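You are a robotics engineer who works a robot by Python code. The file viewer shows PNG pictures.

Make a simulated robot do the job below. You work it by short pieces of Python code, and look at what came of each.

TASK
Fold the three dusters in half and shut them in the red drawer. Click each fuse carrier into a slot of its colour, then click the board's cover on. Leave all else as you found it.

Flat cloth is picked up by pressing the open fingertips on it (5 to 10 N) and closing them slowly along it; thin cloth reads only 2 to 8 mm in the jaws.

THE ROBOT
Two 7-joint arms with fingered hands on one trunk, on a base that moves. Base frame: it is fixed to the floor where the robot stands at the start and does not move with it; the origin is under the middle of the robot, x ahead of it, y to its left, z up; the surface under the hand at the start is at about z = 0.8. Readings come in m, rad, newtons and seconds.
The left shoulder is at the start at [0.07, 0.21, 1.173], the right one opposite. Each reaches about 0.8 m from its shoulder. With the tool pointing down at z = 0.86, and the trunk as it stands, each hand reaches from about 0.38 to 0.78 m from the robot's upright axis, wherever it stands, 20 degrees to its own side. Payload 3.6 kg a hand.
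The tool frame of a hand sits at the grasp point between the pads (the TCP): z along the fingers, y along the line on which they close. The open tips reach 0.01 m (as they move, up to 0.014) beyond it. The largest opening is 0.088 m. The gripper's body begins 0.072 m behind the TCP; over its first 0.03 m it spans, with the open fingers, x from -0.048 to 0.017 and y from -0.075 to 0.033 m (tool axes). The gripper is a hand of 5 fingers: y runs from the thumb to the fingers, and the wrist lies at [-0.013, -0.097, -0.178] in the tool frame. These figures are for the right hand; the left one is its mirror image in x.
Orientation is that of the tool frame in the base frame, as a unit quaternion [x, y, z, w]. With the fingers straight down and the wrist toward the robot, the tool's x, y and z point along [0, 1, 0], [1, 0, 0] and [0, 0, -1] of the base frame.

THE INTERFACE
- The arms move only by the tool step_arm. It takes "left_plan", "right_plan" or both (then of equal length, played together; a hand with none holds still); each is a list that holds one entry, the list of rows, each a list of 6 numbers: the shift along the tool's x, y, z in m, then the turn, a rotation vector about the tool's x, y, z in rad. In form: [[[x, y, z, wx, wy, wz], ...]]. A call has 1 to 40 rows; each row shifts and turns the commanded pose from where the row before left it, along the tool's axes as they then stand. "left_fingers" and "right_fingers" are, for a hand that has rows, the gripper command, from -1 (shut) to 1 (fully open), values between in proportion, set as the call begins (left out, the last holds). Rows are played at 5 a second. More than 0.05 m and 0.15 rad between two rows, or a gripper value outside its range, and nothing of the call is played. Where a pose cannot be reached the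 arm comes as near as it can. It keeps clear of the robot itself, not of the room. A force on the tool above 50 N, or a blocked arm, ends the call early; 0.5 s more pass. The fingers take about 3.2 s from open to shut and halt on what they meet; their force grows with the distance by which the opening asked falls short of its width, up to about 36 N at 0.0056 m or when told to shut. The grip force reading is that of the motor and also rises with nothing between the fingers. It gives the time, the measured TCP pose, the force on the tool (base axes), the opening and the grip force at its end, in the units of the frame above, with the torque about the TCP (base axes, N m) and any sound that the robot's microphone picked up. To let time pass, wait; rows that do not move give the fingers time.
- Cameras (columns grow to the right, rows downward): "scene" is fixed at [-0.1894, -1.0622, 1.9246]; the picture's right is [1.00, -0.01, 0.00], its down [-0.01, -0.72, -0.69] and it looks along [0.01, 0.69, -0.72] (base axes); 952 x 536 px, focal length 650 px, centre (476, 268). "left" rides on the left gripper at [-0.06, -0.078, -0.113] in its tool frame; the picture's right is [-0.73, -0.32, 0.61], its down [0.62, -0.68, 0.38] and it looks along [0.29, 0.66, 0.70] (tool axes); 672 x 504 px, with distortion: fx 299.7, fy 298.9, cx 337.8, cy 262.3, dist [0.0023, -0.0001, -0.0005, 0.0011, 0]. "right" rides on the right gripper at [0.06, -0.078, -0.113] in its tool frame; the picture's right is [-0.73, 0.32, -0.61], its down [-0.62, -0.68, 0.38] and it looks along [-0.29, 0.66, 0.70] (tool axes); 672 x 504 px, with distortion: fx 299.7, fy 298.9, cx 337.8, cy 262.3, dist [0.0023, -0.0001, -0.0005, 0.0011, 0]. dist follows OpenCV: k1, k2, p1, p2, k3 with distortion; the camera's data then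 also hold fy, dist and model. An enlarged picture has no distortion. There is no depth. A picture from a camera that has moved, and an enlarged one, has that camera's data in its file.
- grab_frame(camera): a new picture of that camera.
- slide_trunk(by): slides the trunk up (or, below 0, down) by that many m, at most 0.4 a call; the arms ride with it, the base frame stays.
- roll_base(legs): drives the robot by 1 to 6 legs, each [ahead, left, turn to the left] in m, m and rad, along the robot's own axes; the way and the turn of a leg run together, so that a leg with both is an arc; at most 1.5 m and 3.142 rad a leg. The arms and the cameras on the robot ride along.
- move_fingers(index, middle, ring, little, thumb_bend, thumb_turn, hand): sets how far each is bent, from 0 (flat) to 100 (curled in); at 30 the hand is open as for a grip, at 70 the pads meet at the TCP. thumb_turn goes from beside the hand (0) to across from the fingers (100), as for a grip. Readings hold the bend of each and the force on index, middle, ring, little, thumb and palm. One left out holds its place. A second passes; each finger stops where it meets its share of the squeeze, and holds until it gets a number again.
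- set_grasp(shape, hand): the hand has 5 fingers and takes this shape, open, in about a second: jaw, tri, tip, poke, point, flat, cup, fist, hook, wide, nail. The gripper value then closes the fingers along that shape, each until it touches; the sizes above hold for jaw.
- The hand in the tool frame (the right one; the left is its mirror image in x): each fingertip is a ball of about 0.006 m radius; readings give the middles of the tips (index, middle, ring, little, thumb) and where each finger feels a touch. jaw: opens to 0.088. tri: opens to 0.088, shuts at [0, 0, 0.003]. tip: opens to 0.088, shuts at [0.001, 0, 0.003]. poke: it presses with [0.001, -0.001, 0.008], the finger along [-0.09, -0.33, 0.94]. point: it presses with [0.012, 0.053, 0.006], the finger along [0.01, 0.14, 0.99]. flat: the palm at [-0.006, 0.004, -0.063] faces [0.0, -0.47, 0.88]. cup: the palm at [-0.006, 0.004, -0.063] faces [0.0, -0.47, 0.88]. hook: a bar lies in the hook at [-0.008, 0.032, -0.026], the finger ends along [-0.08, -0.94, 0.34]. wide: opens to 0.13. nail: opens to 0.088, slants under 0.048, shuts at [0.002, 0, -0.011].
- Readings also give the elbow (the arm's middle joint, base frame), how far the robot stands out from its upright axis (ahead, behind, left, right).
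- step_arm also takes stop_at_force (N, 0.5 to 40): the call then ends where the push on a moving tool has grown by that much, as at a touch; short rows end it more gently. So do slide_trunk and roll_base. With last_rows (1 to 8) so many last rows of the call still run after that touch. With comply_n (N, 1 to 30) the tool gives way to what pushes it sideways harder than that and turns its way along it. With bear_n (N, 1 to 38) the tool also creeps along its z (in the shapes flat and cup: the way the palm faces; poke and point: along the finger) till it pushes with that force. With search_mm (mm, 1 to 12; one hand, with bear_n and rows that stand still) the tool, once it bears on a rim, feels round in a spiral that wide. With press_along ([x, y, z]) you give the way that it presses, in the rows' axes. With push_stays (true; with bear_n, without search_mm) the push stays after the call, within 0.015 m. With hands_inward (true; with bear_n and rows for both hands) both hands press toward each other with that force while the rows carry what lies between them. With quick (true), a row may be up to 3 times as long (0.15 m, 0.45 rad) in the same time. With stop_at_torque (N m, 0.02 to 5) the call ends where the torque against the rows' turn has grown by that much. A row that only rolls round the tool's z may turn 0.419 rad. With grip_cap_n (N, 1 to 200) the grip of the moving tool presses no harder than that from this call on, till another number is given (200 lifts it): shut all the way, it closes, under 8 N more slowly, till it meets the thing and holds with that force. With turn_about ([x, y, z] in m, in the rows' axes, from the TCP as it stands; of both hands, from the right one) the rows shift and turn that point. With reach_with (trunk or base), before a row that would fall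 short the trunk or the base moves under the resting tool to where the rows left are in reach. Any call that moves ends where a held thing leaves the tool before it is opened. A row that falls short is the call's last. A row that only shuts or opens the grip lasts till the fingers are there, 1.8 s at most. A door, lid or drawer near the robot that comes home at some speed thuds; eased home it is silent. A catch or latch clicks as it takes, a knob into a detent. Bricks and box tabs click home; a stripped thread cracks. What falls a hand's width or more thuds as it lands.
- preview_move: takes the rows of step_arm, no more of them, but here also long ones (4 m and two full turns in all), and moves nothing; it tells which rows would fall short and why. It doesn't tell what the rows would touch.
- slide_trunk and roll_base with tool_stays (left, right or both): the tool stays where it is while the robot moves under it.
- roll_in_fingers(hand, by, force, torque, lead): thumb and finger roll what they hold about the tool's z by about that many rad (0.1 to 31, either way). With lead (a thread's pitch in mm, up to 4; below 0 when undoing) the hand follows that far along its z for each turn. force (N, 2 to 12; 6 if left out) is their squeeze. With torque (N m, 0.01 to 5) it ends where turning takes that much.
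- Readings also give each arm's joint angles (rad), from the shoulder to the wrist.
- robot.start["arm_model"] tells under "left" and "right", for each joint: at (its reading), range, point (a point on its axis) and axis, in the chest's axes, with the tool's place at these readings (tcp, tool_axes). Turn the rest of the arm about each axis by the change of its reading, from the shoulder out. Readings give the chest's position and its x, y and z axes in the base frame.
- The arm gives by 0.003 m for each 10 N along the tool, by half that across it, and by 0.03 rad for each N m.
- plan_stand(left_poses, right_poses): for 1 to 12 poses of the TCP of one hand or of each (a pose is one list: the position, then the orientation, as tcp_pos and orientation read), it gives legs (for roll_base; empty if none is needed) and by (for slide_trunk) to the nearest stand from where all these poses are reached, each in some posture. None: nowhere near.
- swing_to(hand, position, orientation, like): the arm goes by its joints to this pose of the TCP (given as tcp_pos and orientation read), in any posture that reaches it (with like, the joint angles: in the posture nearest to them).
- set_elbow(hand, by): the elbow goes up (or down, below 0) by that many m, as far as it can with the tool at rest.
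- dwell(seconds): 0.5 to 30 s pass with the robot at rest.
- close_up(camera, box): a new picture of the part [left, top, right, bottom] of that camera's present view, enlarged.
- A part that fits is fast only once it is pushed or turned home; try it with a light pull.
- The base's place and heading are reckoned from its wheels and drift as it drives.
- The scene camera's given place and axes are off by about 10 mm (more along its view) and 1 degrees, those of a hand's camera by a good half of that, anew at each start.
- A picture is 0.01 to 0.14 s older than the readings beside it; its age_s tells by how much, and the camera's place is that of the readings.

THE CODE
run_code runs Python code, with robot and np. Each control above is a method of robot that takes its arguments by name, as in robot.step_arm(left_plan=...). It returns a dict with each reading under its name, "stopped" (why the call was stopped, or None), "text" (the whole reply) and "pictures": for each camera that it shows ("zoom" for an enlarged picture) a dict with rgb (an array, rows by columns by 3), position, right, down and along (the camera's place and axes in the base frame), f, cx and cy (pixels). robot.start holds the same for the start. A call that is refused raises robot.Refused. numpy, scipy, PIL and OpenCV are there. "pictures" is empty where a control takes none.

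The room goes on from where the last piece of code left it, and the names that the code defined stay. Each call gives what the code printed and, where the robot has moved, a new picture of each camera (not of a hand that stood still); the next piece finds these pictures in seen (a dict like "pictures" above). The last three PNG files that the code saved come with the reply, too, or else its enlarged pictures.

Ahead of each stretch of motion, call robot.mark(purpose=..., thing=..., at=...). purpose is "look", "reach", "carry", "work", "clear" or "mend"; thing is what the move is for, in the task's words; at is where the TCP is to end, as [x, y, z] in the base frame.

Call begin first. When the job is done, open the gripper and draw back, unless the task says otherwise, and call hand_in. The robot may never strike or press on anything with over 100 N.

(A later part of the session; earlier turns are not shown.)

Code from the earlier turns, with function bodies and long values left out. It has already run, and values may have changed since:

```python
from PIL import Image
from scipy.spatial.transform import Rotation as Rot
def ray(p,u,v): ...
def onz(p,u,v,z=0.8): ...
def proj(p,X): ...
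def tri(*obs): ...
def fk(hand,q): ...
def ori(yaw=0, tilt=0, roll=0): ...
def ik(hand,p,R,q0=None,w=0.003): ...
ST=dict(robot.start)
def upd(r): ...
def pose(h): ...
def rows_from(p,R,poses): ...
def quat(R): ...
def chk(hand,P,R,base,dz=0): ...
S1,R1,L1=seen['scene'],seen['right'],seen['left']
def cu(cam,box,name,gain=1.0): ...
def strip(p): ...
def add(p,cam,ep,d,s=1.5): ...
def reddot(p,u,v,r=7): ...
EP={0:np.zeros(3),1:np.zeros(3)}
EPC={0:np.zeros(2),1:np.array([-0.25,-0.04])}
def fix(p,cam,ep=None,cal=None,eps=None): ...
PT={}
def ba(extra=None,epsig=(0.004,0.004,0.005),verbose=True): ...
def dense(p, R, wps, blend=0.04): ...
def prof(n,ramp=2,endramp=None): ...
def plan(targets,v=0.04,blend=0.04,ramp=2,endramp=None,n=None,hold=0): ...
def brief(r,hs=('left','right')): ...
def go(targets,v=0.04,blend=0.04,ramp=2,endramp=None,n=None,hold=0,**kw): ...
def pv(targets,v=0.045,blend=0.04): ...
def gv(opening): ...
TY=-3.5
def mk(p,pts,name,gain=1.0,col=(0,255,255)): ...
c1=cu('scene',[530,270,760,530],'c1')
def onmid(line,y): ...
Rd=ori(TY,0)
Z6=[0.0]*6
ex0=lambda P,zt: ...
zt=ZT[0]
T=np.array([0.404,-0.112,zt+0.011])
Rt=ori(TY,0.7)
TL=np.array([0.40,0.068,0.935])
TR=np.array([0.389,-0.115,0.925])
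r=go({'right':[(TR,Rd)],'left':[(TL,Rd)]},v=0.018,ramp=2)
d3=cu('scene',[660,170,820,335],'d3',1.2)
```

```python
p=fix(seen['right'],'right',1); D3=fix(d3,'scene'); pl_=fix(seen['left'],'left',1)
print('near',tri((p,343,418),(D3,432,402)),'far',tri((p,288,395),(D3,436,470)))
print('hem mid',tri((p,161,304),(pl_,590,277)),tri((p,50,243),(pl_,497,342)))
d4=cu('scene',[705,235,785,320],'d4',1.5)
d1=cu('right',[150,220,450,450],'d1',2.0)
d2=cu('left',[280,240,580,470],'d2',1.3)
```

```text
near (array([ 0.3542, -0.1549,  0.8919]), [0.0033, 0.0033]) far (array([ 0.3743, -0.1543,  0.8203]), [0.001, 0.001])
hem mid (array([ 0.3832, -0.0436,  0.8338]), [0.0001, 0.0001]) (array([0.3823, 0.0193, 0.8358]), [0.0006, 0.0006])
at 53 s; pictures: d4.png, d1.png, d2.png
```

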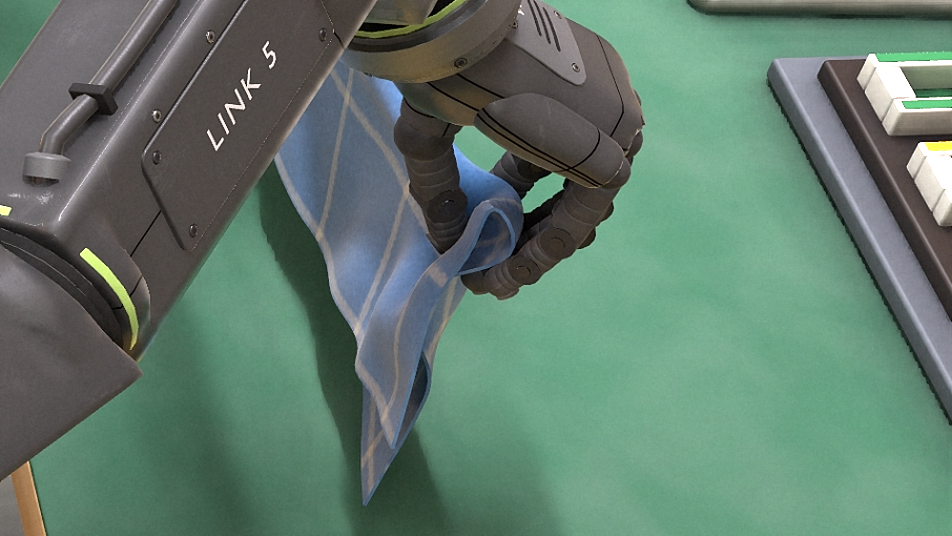

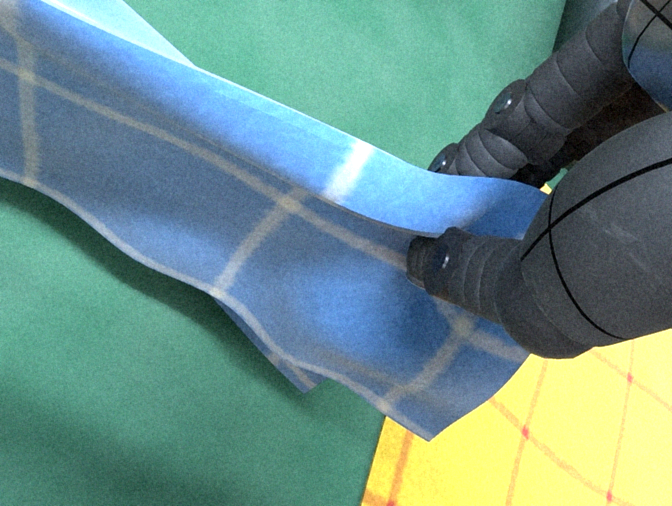

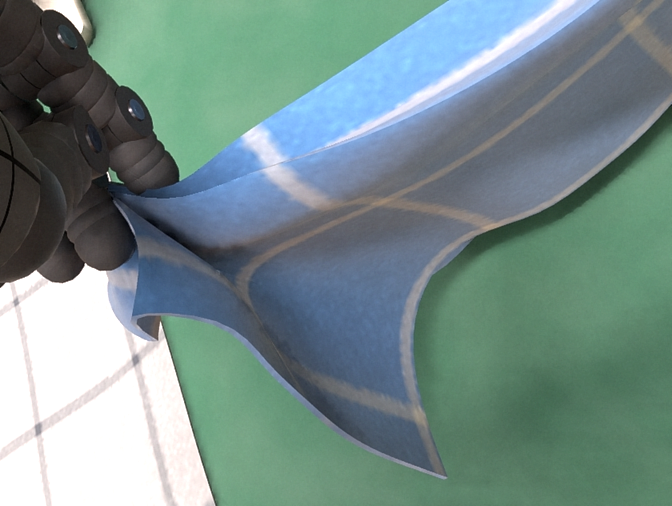

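```python
D1=fix(d1,'right',1); D4=fix(d4,'scene')
print('near',tri((D1,430,441),(D4,391,447)),'far',tri((D1,305,392),(D4,365,505)))
def pair(c,sep,dzl=0.0,tilt=0,yaw=TY,dxl=0.0):
    e=np.array([-np.sin(np.radians(yaw)),np.cos(np.radians(yaw)),0]); c=np.array(c,float)
    return (c+e*sep/2+[dxl,0,dzl],ori(yaw,tilt)),(c-e*sep/2,ori(yaw,tilt))
def both(lst): return {'left':[a for a,b in lst],'right':[b for a,b in lst]}
for bx in (-0.29,-0.33):
  sh=np.array([-0.253-bx,0.238,0])
  for t0,t1 in ((20,10),(15,0),(25,15)):
    W=[pair(np.array([0.13,-0.27,0.91])+sh,0.178,0.015,25),pair(np.array([0.075,-0.27,0.78])+sh,0.178,0.015,t0),pair(np.array([0.09,-0.27,0.735])+sh,0.178,0.015,t0),pair(np.array([0.17,-0.27,0.68])+sh,0.178,0.0,t1),pair(np.array([0.21,-0.27,0.69])+sh,0.178,0.0,t1)]
    r=robot.preview_move(**plan(both(W),0.03,0.03,0)); print(bx,t0,t1,[l for l in r['text'].split('\n') if 'fingertips' not in l])
```

```text
near (array([ 0.3624, -0.1721,  0.8711]), [0.0, 0.0]) far (array([ 0.3728, -0.1545,  0.8189]), [0.0002, 0.0002])
-0.29 20 10 ['left hand would fall short: row 8, 10, 11, 12 (row 8: joint 3, 6 at its end (1 is at the shoulder); short by 0.026 m and 0.035 rad; another posture of the arm reaches the last pose; with reach_with the robot looks for a place from which the rows are in reach)', 'right hand would fall short: row 7, 8, 9, 10, 11, 12, 13 (row 7: joint 3, 6 at its end (1 is at the shoulder); short by 0.011 m and 0.035 rad; another posture of the arm reaches the last pose; with reach_with the robot looks for a place from which the rows are in reach)']
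-0.29 15 0 ['left hand would fall short: row 8, 10 (row 8: joint 3, 6 at its end (1 is at the shoulder); short by 0.026 m and 0.035 rad; another posture of the arm reaches the last pose; with reach_with the robot looks for a place from which the rows are in reach)', 'right hand would fall short: row 7, 8, 9, 10, 11, 13 (row 7: joint 3, 6 at its end (1 is at the shoulder); short by 0.011 m and 0.035 rad; another posture of the arm reaches the last pose; with reach_with the robot looks for a place from which the rows are in reach)']
-0.29 25 15 ['left hand would fall short: row 8, 9, 10, 11, 12, 13 (row 8: joint 3, 6 at its end (1 is at the shoulder); short by 0.026 m and 0.052 rad; another posture of the arm reaches the last pose; with reach_with the robot looks for a place from which the rows are in reach)', 'right hand would fall short: row 7, 8, 9, 10, 11, 12, 13 (row 7: joint 3, 6 at its end (1 is at the shoulder); short by 0.011 m and 0.035 rad; another posture of the arm reaches the last pose; with reach_with the robot looks for a place from which the rows are in reach)']
-0.33 20 10 ['left hand would fall short: row 8, 9, 10, 11 (row 8: joint 3, 6 at its end (1 is at the shoulder); short by 0.018 m and 0.017 rad; another posture of the arm reaches the last pose; with reach_with the robot looks for a place from which the rows are in reach)', 'right hand would fall short: row 7, 8, 9, 10, 11 (row 7: joint 3, 6 at its end (1 is at the shoulder); short by 0.022 m and 0.035 rad; another posture of the arm reaches the last pose; with reach_with the robot looks for a place from which the rows are in reach)']
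-0.33 15 0 ['left hand would fall short: row 9 (row 9: joint 3, 6 at its end (1 is at the shoulder); short by 0.019 m and 0.017 rad; another posture of the arm reaches the last pose; with reach_with the robot looks for a place from which the rows are in reach)', 'right hand would fall short: row 7, 9 (row 7: joint 3, 6 at its end (1 is at the shoulder); short by 0.021 m and 0.017 rad; another posture of the arm reaches the last pose; with reach_with the robot looks for a place from which the rows are in reach)']
-0.33 25 15 ['left hand would fall short: row 8, 9, 10, 11, 12 (row 8: joint 3, 6 at its end (1 is at the shoulder); short by 0.028 m and 0.035 rad; another posture of the arm reaches the last pose; with reach_with the robot looks for a place from which the rows are in reach)', 'right hand would fall short: row 7, 8, 9, 10, 11, 12 (row 7: joint 3, 6 at its end (1 is at the shoulder); short by 0.022 m and 0.035 rad; another posture of the arm reaches the last pose; with reach_with the robot looks for a place from which the rows are in reach)']
at 53 s; pictures: scene
```

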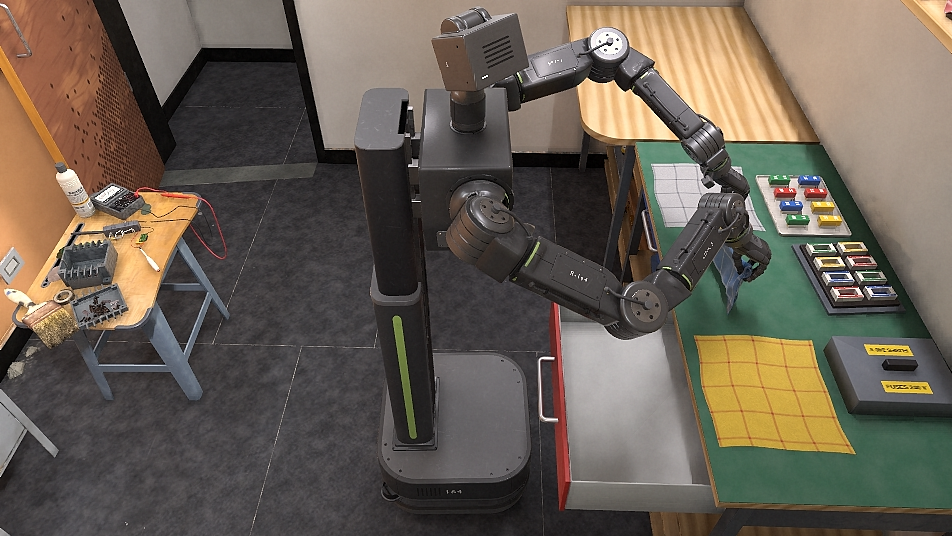

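```python
Sx=fix(S1,'scene'); print([onz(Sx,*q,0) for q in [(228,318),(198,398)]],onz(Sx,200,195,0.6),onz(Sx,200,195,0.75))
for bx in (-0.38,-0.42,-0.46):
 for dz in (0,):
  sh=np.array([-0.253-bx,0.238,-dz])
  for t0,t1 in ((10,0),(0,0)):
    W=[pair(np.array([0.10,-0.27,0.90])+sh,0.178,0.015,t0),pair(np.array([0.075,-0.27,0.78])+sh,0.178,0.015,t0),pair(np.array([0.09,-0.27,0.735])+sh,0.178,0.015,t0),pair(np.array([0.17,-0.27,0.68])+sh,0.178,0.0,t1),pair(np.array([0.21,-0.27,0.69])+sh,0.178,0.0,t1)]
    r=robot.preview_move(**plan(both(W),0.03,0.03,0)); print(bx,dz,t0,t1,[l[:150] for l in r['text'].split('\n') if 'fingertips' not in l])
```

```text
[array([-1.1344,  0.5397,  0.    ]), array([-1.1488,  0.1809,  0.    ])] [-1.0606  0.5524  0.6   ] [-0.9633  0.3696  0.75  ]
-0.38 0 10 0 ['every row is in reach']
-0.38 0 0 0 ['every row is in reach']
-0.42 0 10 0 ['every row is in reach']
-0.42 0 0 0 ['every row is in reach']
-0.46 0 10 0 ['every row is in reach']
-0.46 0 0 0 ['every row is in reach']
at 53 s; pictures: scene
```

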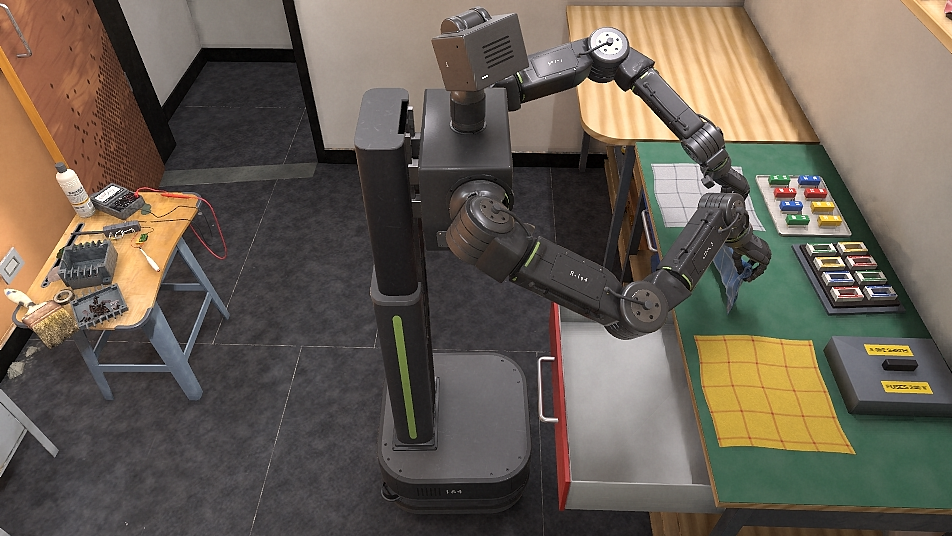

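```python
robot.mark(purpose='carry',thing='blue duster',at=[0.17,-0.36,0.68])
r=upd(robot.roll_base(legs=[[-0.168,-0.235,0.0]])); brief(r); print(r['robot x, y, heading'])
```

```text
t 55.4 stopped: None
  left [0.2346, -0.1667, 0.9355] [0.726, 0.688, -0.002, -0.001] F [0.4, -2.1, -0.5] T [-0.02, 0.02, -0.01] open 0.0 grip 36.1 ff [0.0, 0.1, 0.0, 0.1, 0.0, 0.0] q [1.773, 0.431, -2.089, 1.407, 1.199, -0.82, 1.18]
  right [0.2234, -0.3492, 0.9228] [0.728, 0.685, -0.002, -0.002] F [1.2, 2.9, 0.6] T [-0.04, 0.19, -0.05] open 0.0008 grip 11.9 ff [0.0, 0.1, 0.0, 0.1, 0.0, 0.0] q [1.093, 0.344, -1.056, 1.415, 0.541, -1.417, 0.934]
[-0.4137, -0.2732, 0.007]
at 56 s; pictures: scene, right, left
```

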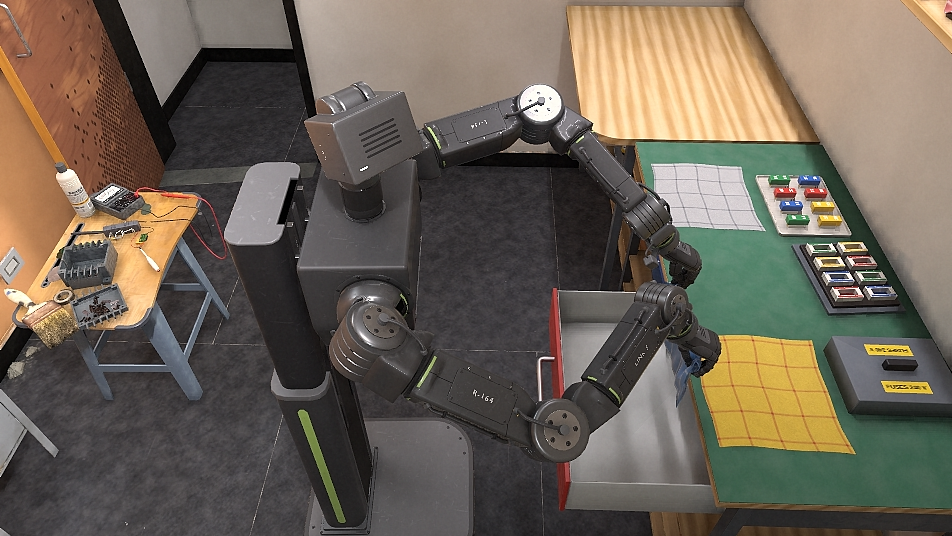

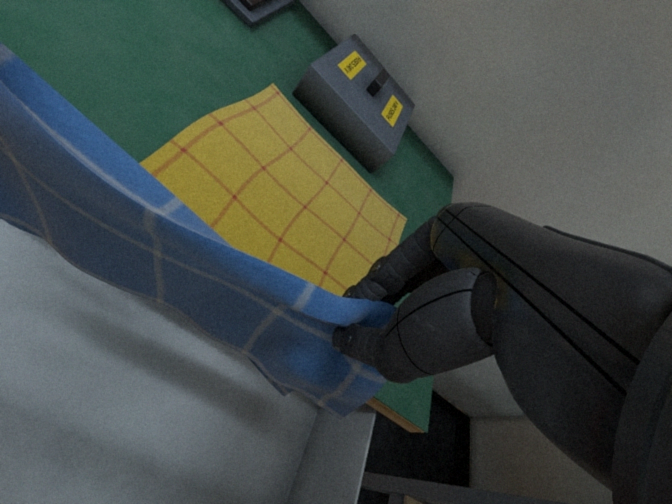

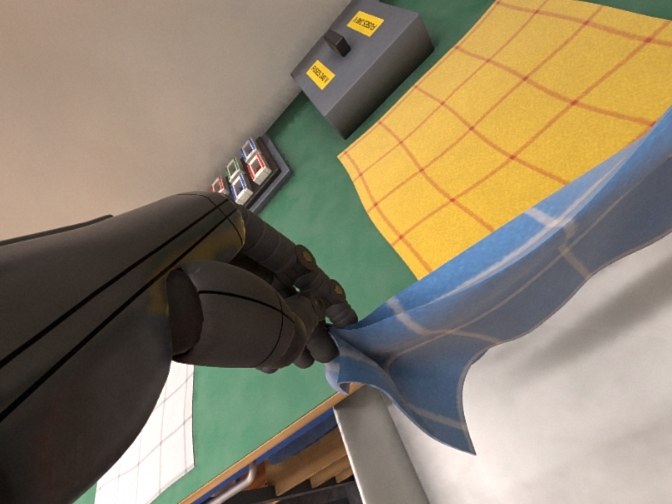

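```python
R4,L4=seen['right'],seen['left']
EP[2]=np.zeros(3); EPC[2]=np.array([-0.41,-0.27])
def auto(p,cam,ep,names,r=6,s=1.0):
    q=fix(p,cam,ep); d={}
    for n in names:
        u,v=proj(q,PT[n])
        if 12<u<p['rgb'].shape[1]-12 and 12<v<p['rgb'].shape[0]-12:
            d[n]=reddot(p,u,v,r); print(cam,n,(np.array(d[n])-[u,v]).round(1),end='; ')
    print(); add(p,cam,ep,d,s)
auto(R4,'right',2,['y10','y20','y21','y22','y23','y31','y32'])
auto(L4,'left',2,['y10','y20','y21','y22','y23','y31','y32'])
add(R4,'right',2,dict(Yfl=(274,84),Yfr=(407,219)),1); add(L4,'left',2,dict(Yfl=(337,156),Gnr=(193,466)),1)
ba(extra=ex0)
o2=np.r_[EP[2][:2],0]
W=[pair(np.array([0.11,-0.27,0.87])-o2,0.178,0.015,3),pair(np.array([0.065,-0.27,0.768])-o2,0.178,0.015,5)]
r=go(both(W),v=0.025,blend=0.05)
```

```text
right y10 [-2.1 -4.3]; right y20 [-2.2 -4. ]; right y21 [-1.9 -4.2]; right y22 [-1.8 -4.4]; right y23 [-1.7 -4.5]; right y31 [-2.3 -3.7]; right y32 [-1.9 -4. ]; 
left y10 [-4.9 -0. ]; left y20 [-4.2  0.3]; left y21 [-5.   0.4]; left y22 [-6.1  0.9]; left y23 [-6.9  1.3]; left y31 [-4.3  1. ]; left y32 [-5.1  1. ]; 
rms 0.3739146846240275 zt 0.8040524279214913
{'scene': array([-0.0052,  0.0007, -0.0161, -0.0004,  0.0009,  0.0058]), 'left': array([ 0.0025, -0.0054,  0.0073, -0.0018, -0.0055,  0.0024]), 'right': array([-0.001 , -0.0005, -0.0055,  0.0025,  0.0135,  0.0014])} {0: array([0., 0., 0.]), 1: array([-0.0004, -0.0005, -0.0018]), 2: array([-0.0037, -0.0018, -0.0026])}
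t 59.8 stopped: None
  left [0.0743, -0.1792, 0.7822] [0.728, 0.685, 0.028, 0.031] F [0.3, -0.2, 0.1] T [-0.01, 0.03, 0.0] open 0.0 grip 35.8 ff [0.0, 0.1, 0.1, 0.1, 0.0, 0.0] q [1.447, 0.541, -2.192, 1.915, 0.33, -1.075, 1.927]
  right [0.0633, -0.3565, 0.7674] [0.729, 0.683, 0.03, 0.031] F [0.5, 0.6, 0.7] T [-0.03, 0.14, -0.02] open 0.0008 grip 11.9 ff [0.0, 0.1, 0.0, 0.1, 0.0, 0.1] q [0.97, 0.6, -1.663, 1.89, 0.194, -1.323, 1.644]
  # left joints allow a turn about the tool's z of: [6.283, -1.745]
  # right joints allow a turn about the tool's z of: [0.175, -1.396]
at 60 s; pictures: scene, right, left
```

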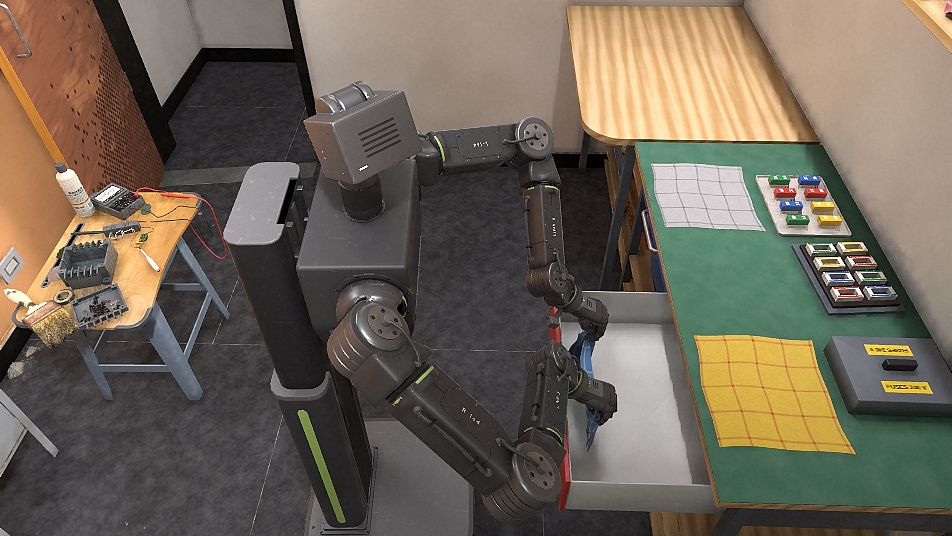

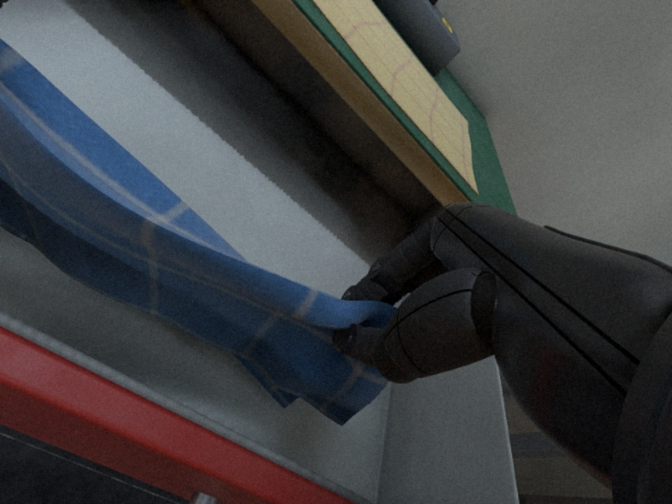

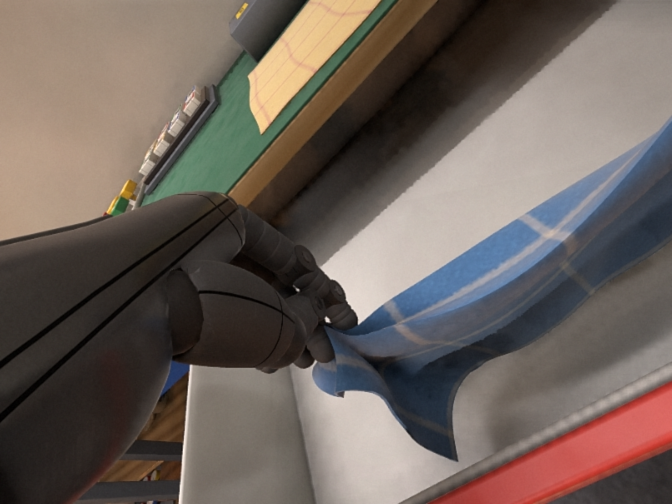

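```python
R5,L5=seen['right'],seen['left']
C1=fix(c1,'scene'); pl_=fix(L5,'left',2); pr_=fix(R5,'right',2)
def plane(p,a,b):
    o,d1_=ray(p,*a); _,d2_=ray(p,*b); n=np.cross(d1_,d2_); return o,n/np.linalg.norm(n)
def hit(p,q,pl):
    o,d=ray(p,*q); return o+d*((pl[0]-o)@pl[1])/(d@pl[1])
fl=plane(C1,(304,107),(535,111))
print([hit(pl_,q,fl) for q in [(291,367),(312,500)]])
tp=plane(C1,(298,43),(520,47)); print([hit(pl_,q,tp) for q in [(191,370),(183,500)]])
tp=plane(C1,(324,435),(608,443)); print([hit(pr_,q,tp) for q in [(500,380),(513,500)]])
print([onz(pr_,*q,0.66) for q in [(390,390),(378,500)]])
d4=cu('scene',[540,300,680,470],'d4',1.3)
```

```text
[array([ 0.197 , -0.0219,  0.6306]), array([ 0.0432, -0.0709,  0.6978])]
[array([ 0.1502, -0.0364,  0.7677]), array([ 0.0629, -0.0305,  0.7652])]
[array([ 0.1015, -0.5191,  0.7687]), array([ 0.024 , -0.5143,  0.7659])]
[array([ 0.1092, -0.5107,  0.66  ]), array([ 0.0176, -0.508 ,  0.66  ])]
at 60 s; pictures: d4.png
```

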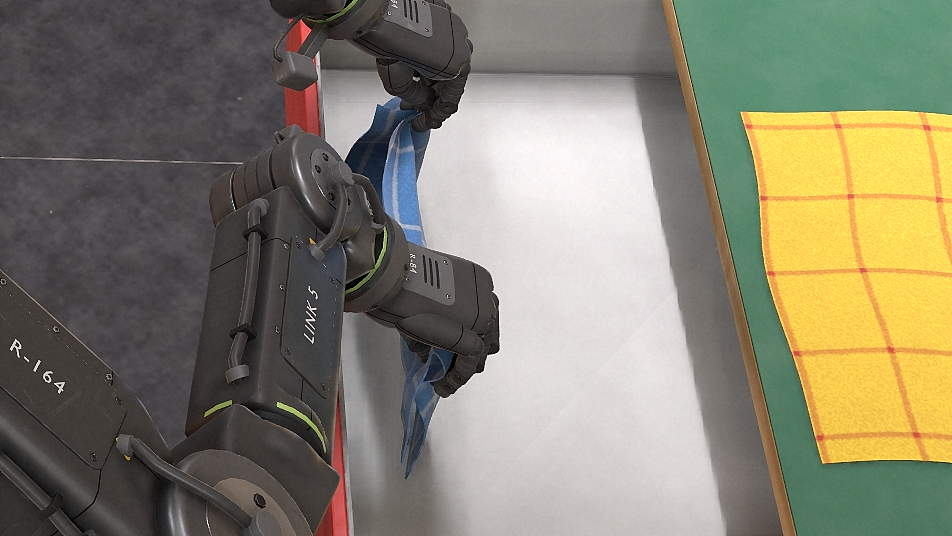

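```python
o2=np.r_[EP[2][:2],0]
W=[pair(np.array([0.068,-0.27,0.752])-o2,0.178,0.014,5),pair(np.array([0.10,-0.272,0.735])-o2,0.178,0.012,4,dxl=0.003),pair(np.array([0.15,-0.275,0.687])-o2,0.179,0.004,0,dxl=0.012),pair(np.array([0.168,-0.276,0.676])-o2,0.18,0.0,0,dxl=0.016)]
r=go(both(W),v=0.012,blend=0.015,ramp=1)
d4=cu('scene',[540,300,680,470],'d4',1.2)
```

```text
t 63.5 stopped: None
  left [0.1951, -0.1847, 0.6768] [0.728, 0.685, 0.002, 0.001] F [-0.6, -1.5, -0.4] T [0.03, -0.1, 0.03] open 0.0 grip 35.8 ff [0.1, 0.0, 0.0, 0.1, 0.1, 0.0] q [1.203, 0.218, -2.138, 0.984, 0.649, -0.565, 1.553]
  right [0.1663, -0.3645, 0.6763] [0.727, 0.687, 0.001, 0.002] F [0.6, 1.9, 0.6] T [-0.08, 0.09, -0.04] open 0.0008 grip 12.5 ff [0.0, 0.0, 0.1, 0.0, 0.1, 0.1] q [0.958, 0.347, -1.651, 1.155, 0.375, -0.859, 1.431]
  # left joints allow a turn about the tool's z of: [0.349, -0.873]
  # right joints allow a turn about the tool's z of: [1.047, -0.698]
at 63 s; pictures: scene, right, left, d4.png
```

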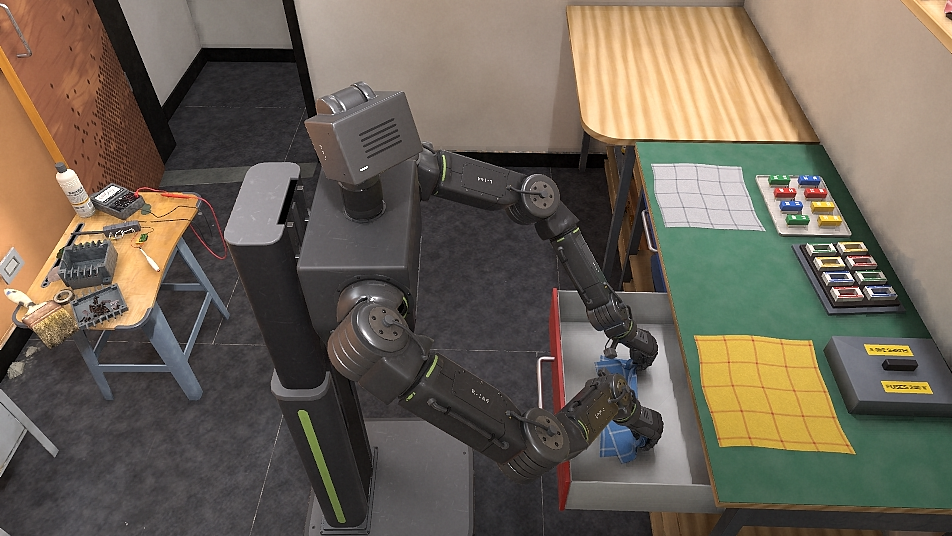

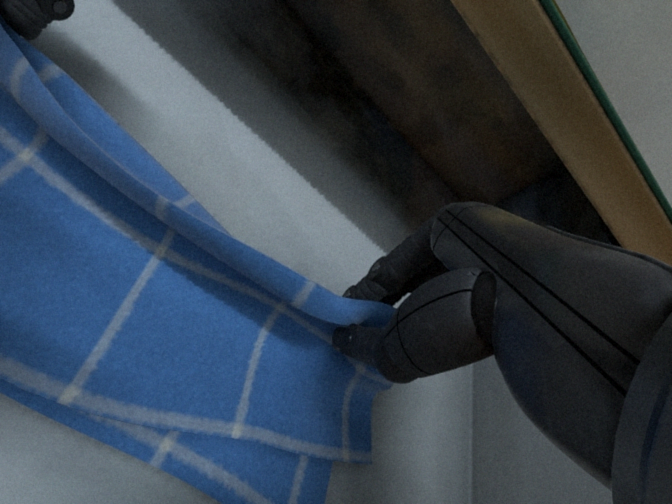

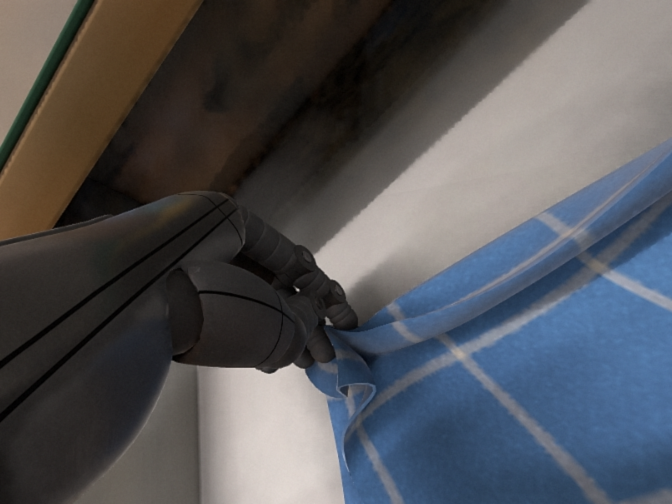

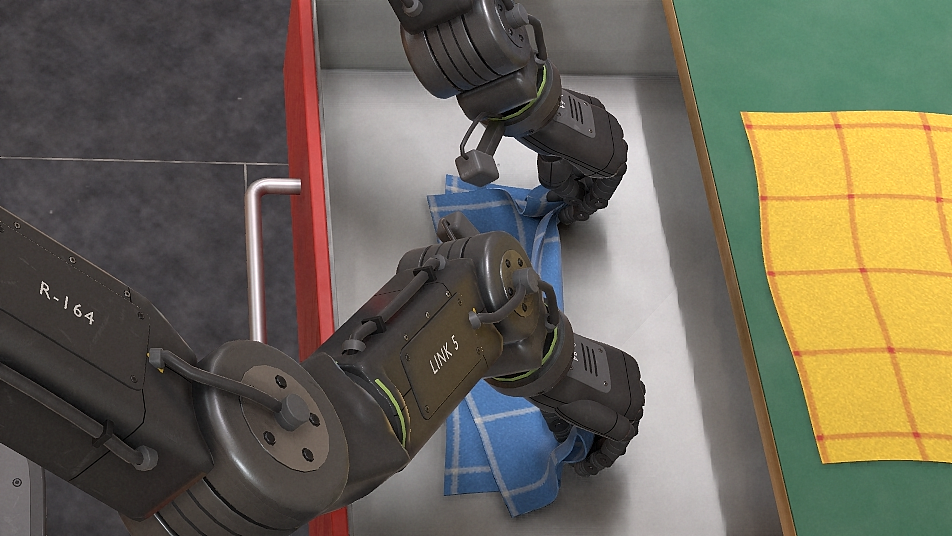

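```python
D4=fix(d4,'scene'); pr_=fix(seen['right'],'right',2); pl_=fix(seen['left'],'left',2)
print('top right corner',tri((D4,515,516),(pr_,372,462)))
for n,q in dict(topR=(515,516),botR=(445,494),topL=(428,196),botL=(446,175)).items(): print(n,onz(D4,*q,0.658))
for n,q in dict(top3=(237,435),top2=(66,401),bot3=(155,466),topR=(372,462)).items(): print(n,onz(pr_,*q,0.659))
print(ST['right_fingertips'],ST['right_bend'])
```

```text
top right corner (array([ 0.1178, -0.4243,  0.6581]), [0.0014, 0.0014])
topR [ 0.1193 -0.4241  0.658 ]
botR [ 0.0748 -0.4074  0.658 ]
topL [ 0.0978 -0.1627  0.658 ]
botL [ 0.1143 -0.1434  0.658 ]
top3 [ 0.1027 -0.3499  0.659 ]
top2 [ 0.0922 -0.2932  0.659 ]
bot3 [ 0.0851 -0.3275  0.659 ]
topR [ 0.1161 -0.4231  0.659 ]
[[0.0035, 0.0021, 0.0035], [-0.0087, 0.005, 0.0024], [-0.0228, -0.0013, 0.0011], [-0.0362, 0.0002, -0.0098], [-0.003, -0.0067, 0.0006]] [70.0, 70.0, 72.0, 72.0, 68.0, 100.0]
at 63 s; pictures: none, as the robot has not moved
```

```python
PR,QR=pose('right')
robot.mark(purpose='work',thing='blue duster',at=[float(x) for x in PR+[0,0.009,-0.008]])
r=upd(robot.step_arm(right_plan=[[Z6]*5],bear_n=3)); brief(r,['right'])
r=upd(robot.step_arm(right_plan=[[[0.0008,0,0,0,0,0]]*12],bear_n=3,right_fingers=gv(0.07))); brief(r,['right']); print(r['right_fingertips'])
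d4=cu('scene',[570,340,680,470],'d4',1.2)
```

```text
t 64.9 stopped: None
  right [0.1666, -0.3642, 0.672] [0.727, 0.687, 0.001, 0.002] F [0.8, 1.7, 0.5] T [-0.07, 0.08, -0.06] open 0.0008 grip 12.2 ff [0.1, 0.0, 0.0, 0.0, 0.0, 0.1] q [0.951, 0.339, -1.651, 1.134, 0.37, -0.846, 1.431]
  # left_mean force: [-0.68, -1.34, -0.58]
  # right_mean force: [0.62, 1.72, 0.49]
  # right joints allow a turn about the tool's z of: [1.047, -0.698]
t 68.4 stopped: None
  right [0.1675, -0.3551, 0.6618] [0.727, 0.687, 0.0, 0.002] F [0.3, 0.2, 0.6] T [-0.02, 0.08, -0.01] open 0.0745 grip 0.1 ff [0.1, 0.1, 0.0, 0.0, 0.1, 0.0] q [0.934, 0.293, -1.648, 1.068, 0.36, -0.826, 1.431]
  # right joints allow a turn about the tool's z of: [0.698, -0.524]
[[0.0051, 0.0401, 0.0047], [-0.0099, 0.0413, 0.0032], [-0.0226, 0.0409, -0.0002], [-0.0366, 0.0426, -0.0126], [0.0001, -0.0416, 0.0018]]
at 68 s; pictures: scene, right, d4.png
```

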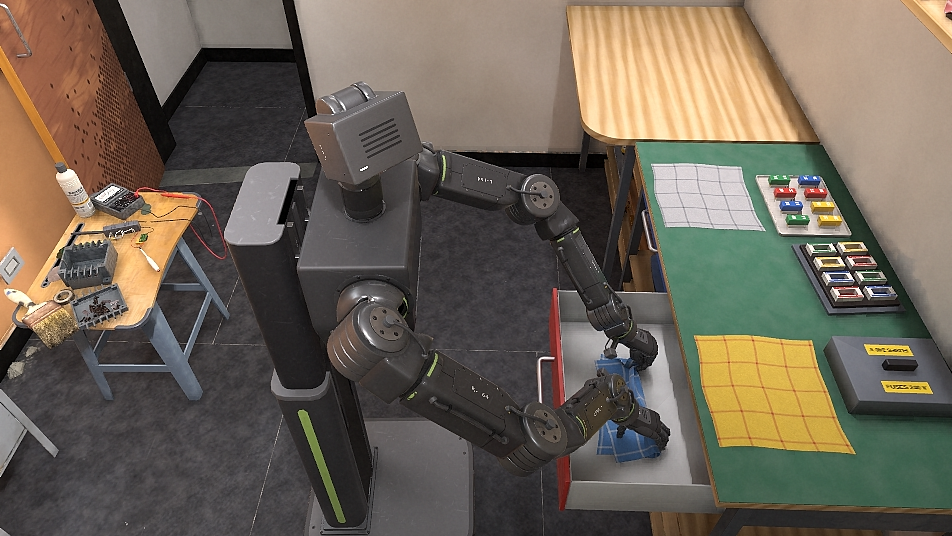

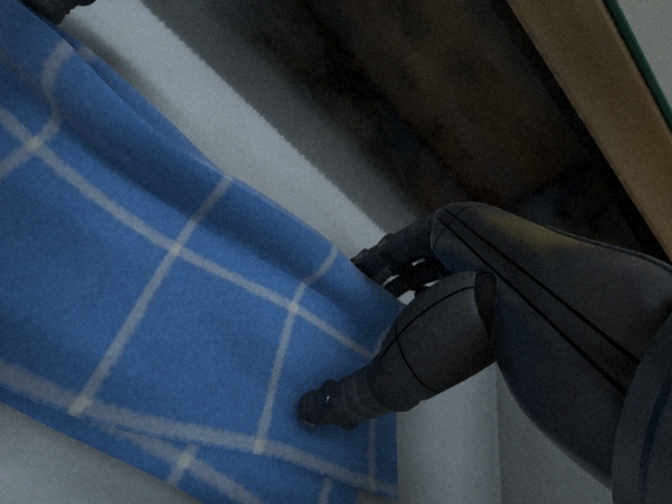

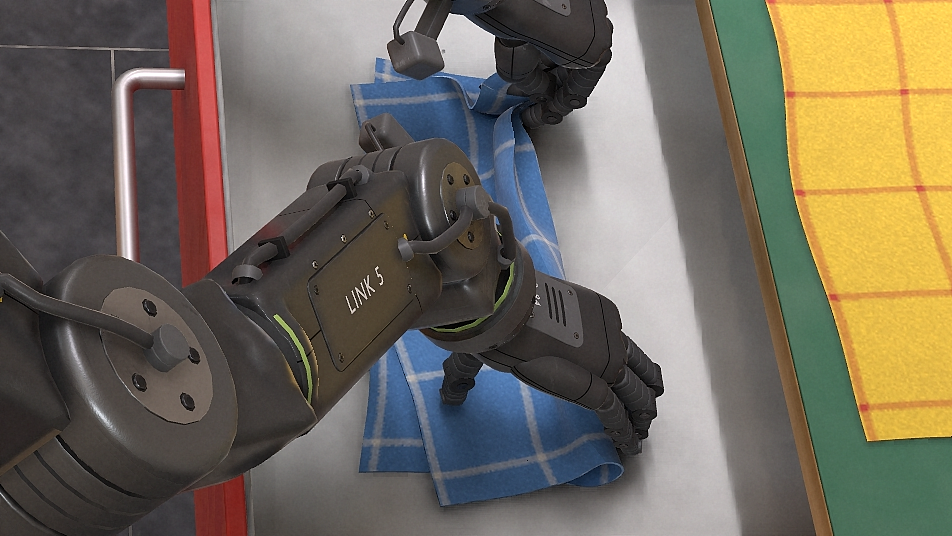

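```python
D4=fix(d4,'scene')
for n,q in dict(topR=(441,506),botR=(360,472),topL=(351,85),botL=(376,58)).items(): print(n,onz(D4,*q,0.652))
r=upd(robot.move_fingers(index=10,middle=10,ring=10,little=10,hand='right')); print(r['right_fingertips'])
PR,QR=pose('right')
r=go({'right':[(PR+[0,0,-0.012],QR)]},v=0.002,ramp=0,stop_at_force=3)
PR,QR=pose('right')
r=go({'right':[(PR+[-0.014,0.004,0],QR)]},v=0.004,ramp=0)
d4=cu('scene',[570,340,680,470],'d4',1.2)
```

```text
topR [ 0.1087 -0.4187  0.652 ]
botR [ 0.0697 -0.3991  0.652 ]
topL [ 0.0995 -0.1539  0.652 ]
botL [ 0.1169 -0.1348  0.652 ]
[[0.0057, 0.0407, 0.0049], [-0.0085, 0.0659, -0.0028], [-0.025, 0.0672, -0.0077], [-0.0391, 0.0499, -0.0171], [0.0001, -0.0416, 0.0018]]
t 71.2 stopped: stopped in row 5 (right hand): the force on the tool changed by as much as was asked; the commanded pose now lies on the row's line, as far along as the tool got
  right [0.1679, -0.3549, 0.6593] [0.727, 0.687, -0.001, 0.001] F [0.6, 0.2, 2.0] T [-0.02, 0.16, 0.0] open 0.0722 grip 0.1 ff [0.0, 0.0, 0.0, 0.0, 0.0, 0.1] q [0.929, 0.284, -1.644, 1.051, 0.361, -0.819, 1.424]
  # right joints allow a turn about the tool's z of: [0.698, -0.524]
  # stopped in row 5 (right hand): the force on the tool changed by as much as was asked; the commanded pose now lies on the row's line, as far along as the tool got
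t 72.7 stopped: None
  right [0.1533, -0.3509, 0.6592] [0.727, 0.687, -0.001, 0.001] F [1.2, 0.8, 2.6] T [-0.09, 0.2, -0.05] open 0.0828 grip 0.0 ff [0.0, 0.0, 0.1, 0.0, 0.1, 0.0] q [0.911, 0.311, -1.641, 1.127, 0.321, -0.864, 1.461]
  # right joints allow a turn about the tool's z of: [0.698, -0.698]
at 73 s; pictures: scene, right, d4.png
```

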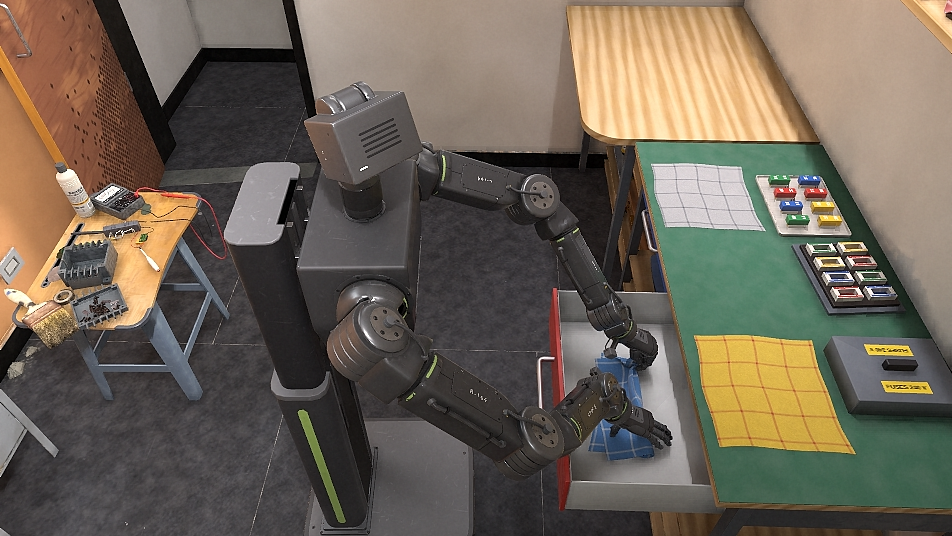

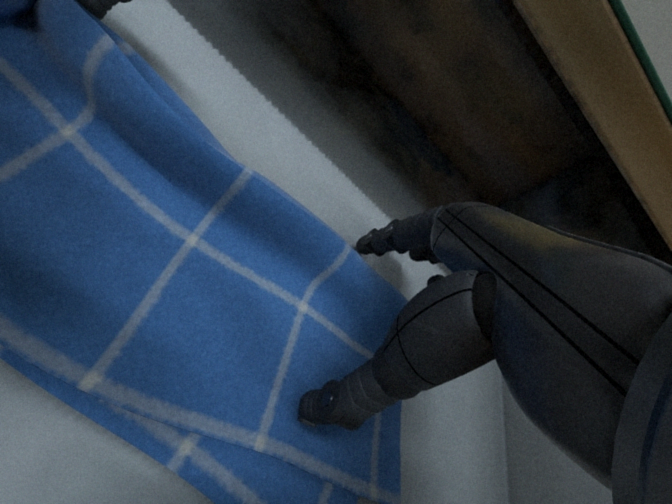

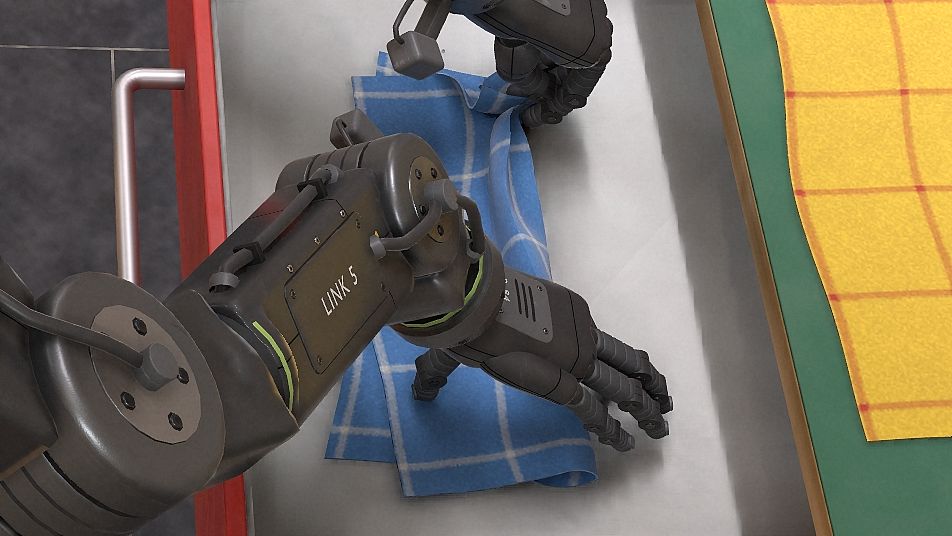

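```python
d5=cu('scene',[580,410,670,475],'d5',1.2)
D5=fix(d5,'scene'); D4=fix(d4,'scene')
def tip(h,i,ep):
    P,Q=pose(h); X=P+Q@np.array(ST[h+'_fingertips'][i]); return true(X,ep)
def true(X,ep):
    e=EP[ep]; c0=np.r_[EPC[ep],0]; return Rot.from_euler('z',e[2]).as_matrix()@(np.array(X)-c0)+c0+np.r_[e[:2],0]
def told(X,ep):
    e=EP[ep]; c0=np.r_[EPC[ep],0]; return Rot.from_euler('z',-e[2]).as_matrix()@(np.array(X)-c0-np.r_[e[:2],0])+c0
print(ST['right_fingertips'],ST['right_bend'])
th=tip('right',4,2); print('thumb',th,proj(D5,th))
for n,q in dict(topR=(404,495),botR=(325,458),botedge=(396,463),topedge=(536,481)).items(): print(n,onz(D4,*q,0.652))
pr_=fix(seen['right'],'right',2)
for n,q in dict(topedge1=(400,400),topedge2=(400,495),botedge=(360,495),top4=(376,495)).items(): print(n,onz(pr_,*q,0.653))
mk(D5,[th],'d5',1.2)
```

```text
[[0.0071, 0.0557, -0.0001], [-0.009, 0.0778, -0.0068], [-0.0253, 0.072, -0.0109], [-0.0388, 0.0521, -0.0182], [0.0001, -0.0416, 0.0018]] [24.0, 10.0, 11.0, 23.0, 33.0, 100.0]
thumb [ 0.1078 -0.3516  0.6574] [364.4543 190.5038]
topR [ 0.0906 -0.4123  0.652 ]
botR [ 0.0526 -0.3908  0.652 ]
botedge [ 0.0892 -0.3943  0.652 ]
topedge [ 0.1602 -0.4056  0.652 ]
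topedge1 [ 0.1349 -0.4122  0.653 ]
topedge2 [ 0.0936 -0.4205  0.653 ]
botedge [ 0.087  -0.3958  0.653 ]
top4 [ 0.0895 -0.4051  0.653 ]
at 73 s; pictures: d5.png
```

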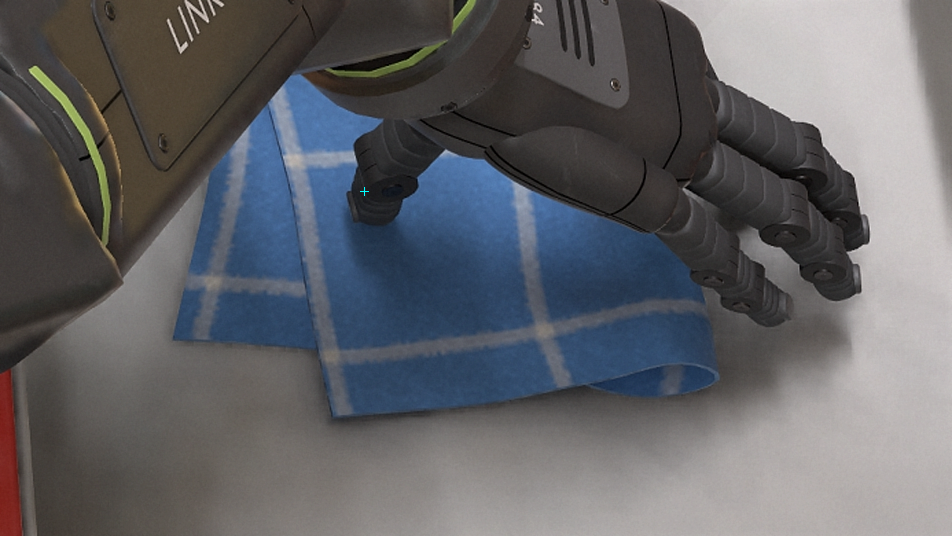

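```python
t_s=onz(D5,375,207,0.657); g_s=onz(D5,352,386,0.651); print(t_s,g_s,g_s-t_s)
t_r=onz(pr_,314,409,0.657); print(t_r,onz(pr_,383,490,0.651)-t_r)
dl=g_s-t_s; dl[2]=0; dl[1]-=0.001
PR,QR=pose('right')
robot.mark(purpose='mend',thing='blue duster',at=[float(x) for x in PR+dl+[-0.036,0.005,0]])
r=go({'right':[(PR+[0,-0.004,0.012],QR),(PR+dl*0.9+[0,0,0.012],QR),(PR+dl+[0,0,0.003],QR)]},v=0.012,blend=0.008,ramp=1)
d5=cu('scene',[580,410,670,475],'d5',1.2)
```

```text
[ 0.11   -0.3563  0.657 ] [ 0.0972 -0.4044  0.651 ] [-0.0128 -0.0481 -0.006 ]
[ 0.1078 -0.358   0.657 ] [-0.0151 -0.053  -0.006 ]
t 74.7 stopped: None
  right [0.1404, -0.4, 0.6622] [0.727, 0.687, 0.001, 0.002] F [0.6, 0.7, 0.4] T [-0.08, 0.1, -0.02] open 0.084 grip 0.1 ff [0.1, 0.0, 0.0, 0.0, 0.0, 0.1] q [0.906, 0.466, -1.648, 1.271, 0.297, -0.848, 1.478]
  # right joints allow a turn about the tool's z of: [1.396, -0.698]
at 75 s; pictures: scene, right, d5.png
```

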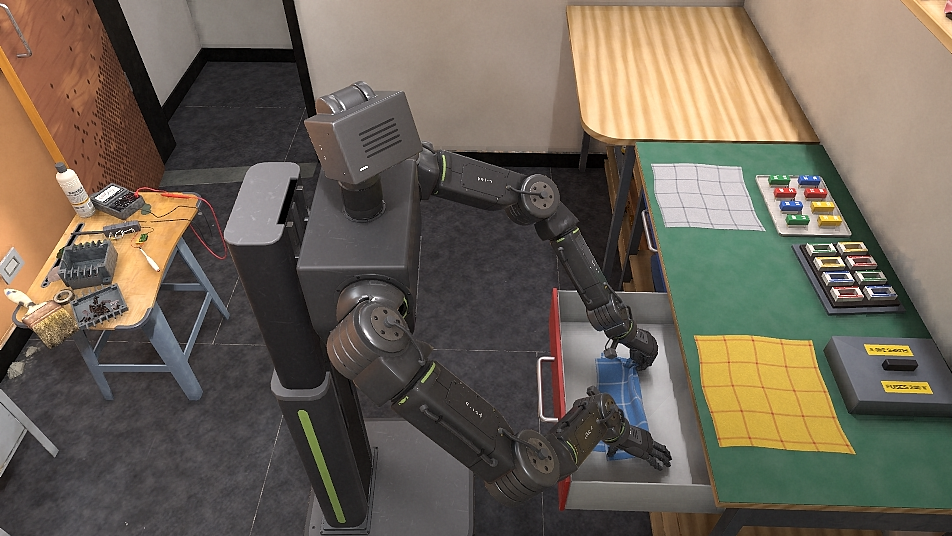

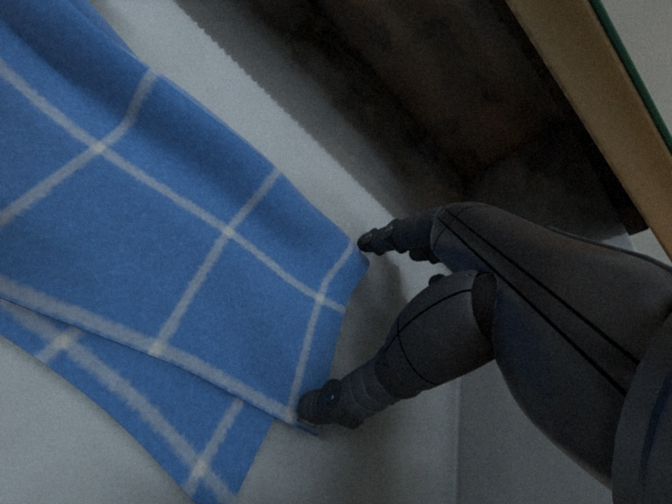

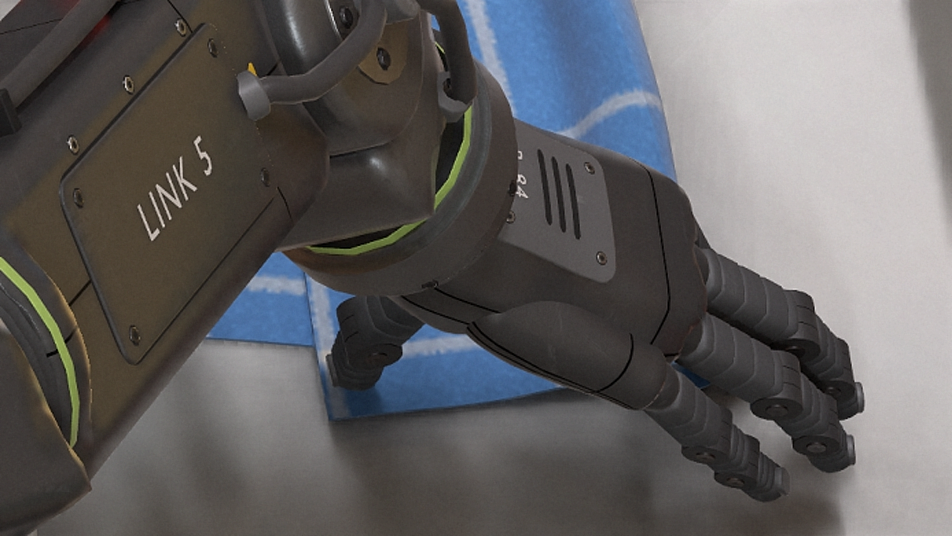

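```python
r=upd(robot.move_fingers(index=4,middle=4,ring=4,little=4,hand='right')); print(r['right_fingertips'])
PR,QR=pose('right')
r=go({'right':[(PR+[0,0,-0.010],QR)]},v=0.002,ramp=0,stop_at_force=3.5)
PR,QR=pose('right')
r=go({'right':[(PR+[-0.036,0.006,0],QR)]},v=0.005,ramp=1)
d4=cu('scene',[570,340,680,470],'d4',1.2)
```

```text
[[0.0071, 0.0571, -0.0009], [-0.0087, 0.0847, -0.0119], [-0.0268, 0.0762, -0.0165], [-0.0399, 0.0521, -0.0195], [0.0001, -0.0416, 0.0018]]
t 77.5 stopped: stopped in row 5 (right hand): the force on the tool changed by as much as was asked; the commanded pose now lies on the row's line, as far along as the tool got
  right [0.1402, -0.3996, 0.6582] [0.727, 0.687, -0.001, 0.001] F [0.4, 1.0, 2.3] T [-0.11, 0.12, -0.05] open 0.0851 grip 0.1 ff [0.0, 0.0, 0.1, 0.0, 0.0, 0.0] q [0.899, 0.457, -1.646, 1.251, 0.297, -0.838, 1.473]
  # right joints allow a turn about the tool's z of: [1.396, -0.698]
  # stopped in row 5 (right hand): the force on the tool changed by as much as was asked; the commanded pose now lies on the row's line, as far along as the tool got
t 79.7 stopped: None
  right [0.1043, -0.3941, 0.6583] [0.727, 0.687, -0.001, 0.001] F [1.3, 1.1, 2.5] T [-0.1, 0.21, -0.06] open 0.0847 grip 0.0 ff [0.1, 0.1, 0.0, 0.0, 0.1, 0.1] q [0.848, 0.513, -1.635, 1.407, 0.211, -0.93, 1.539]
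  # right joints allow a turn about the tool's z of: [1.745, -1.047]
at 80 s; pictures: scene, right, d4.png
```

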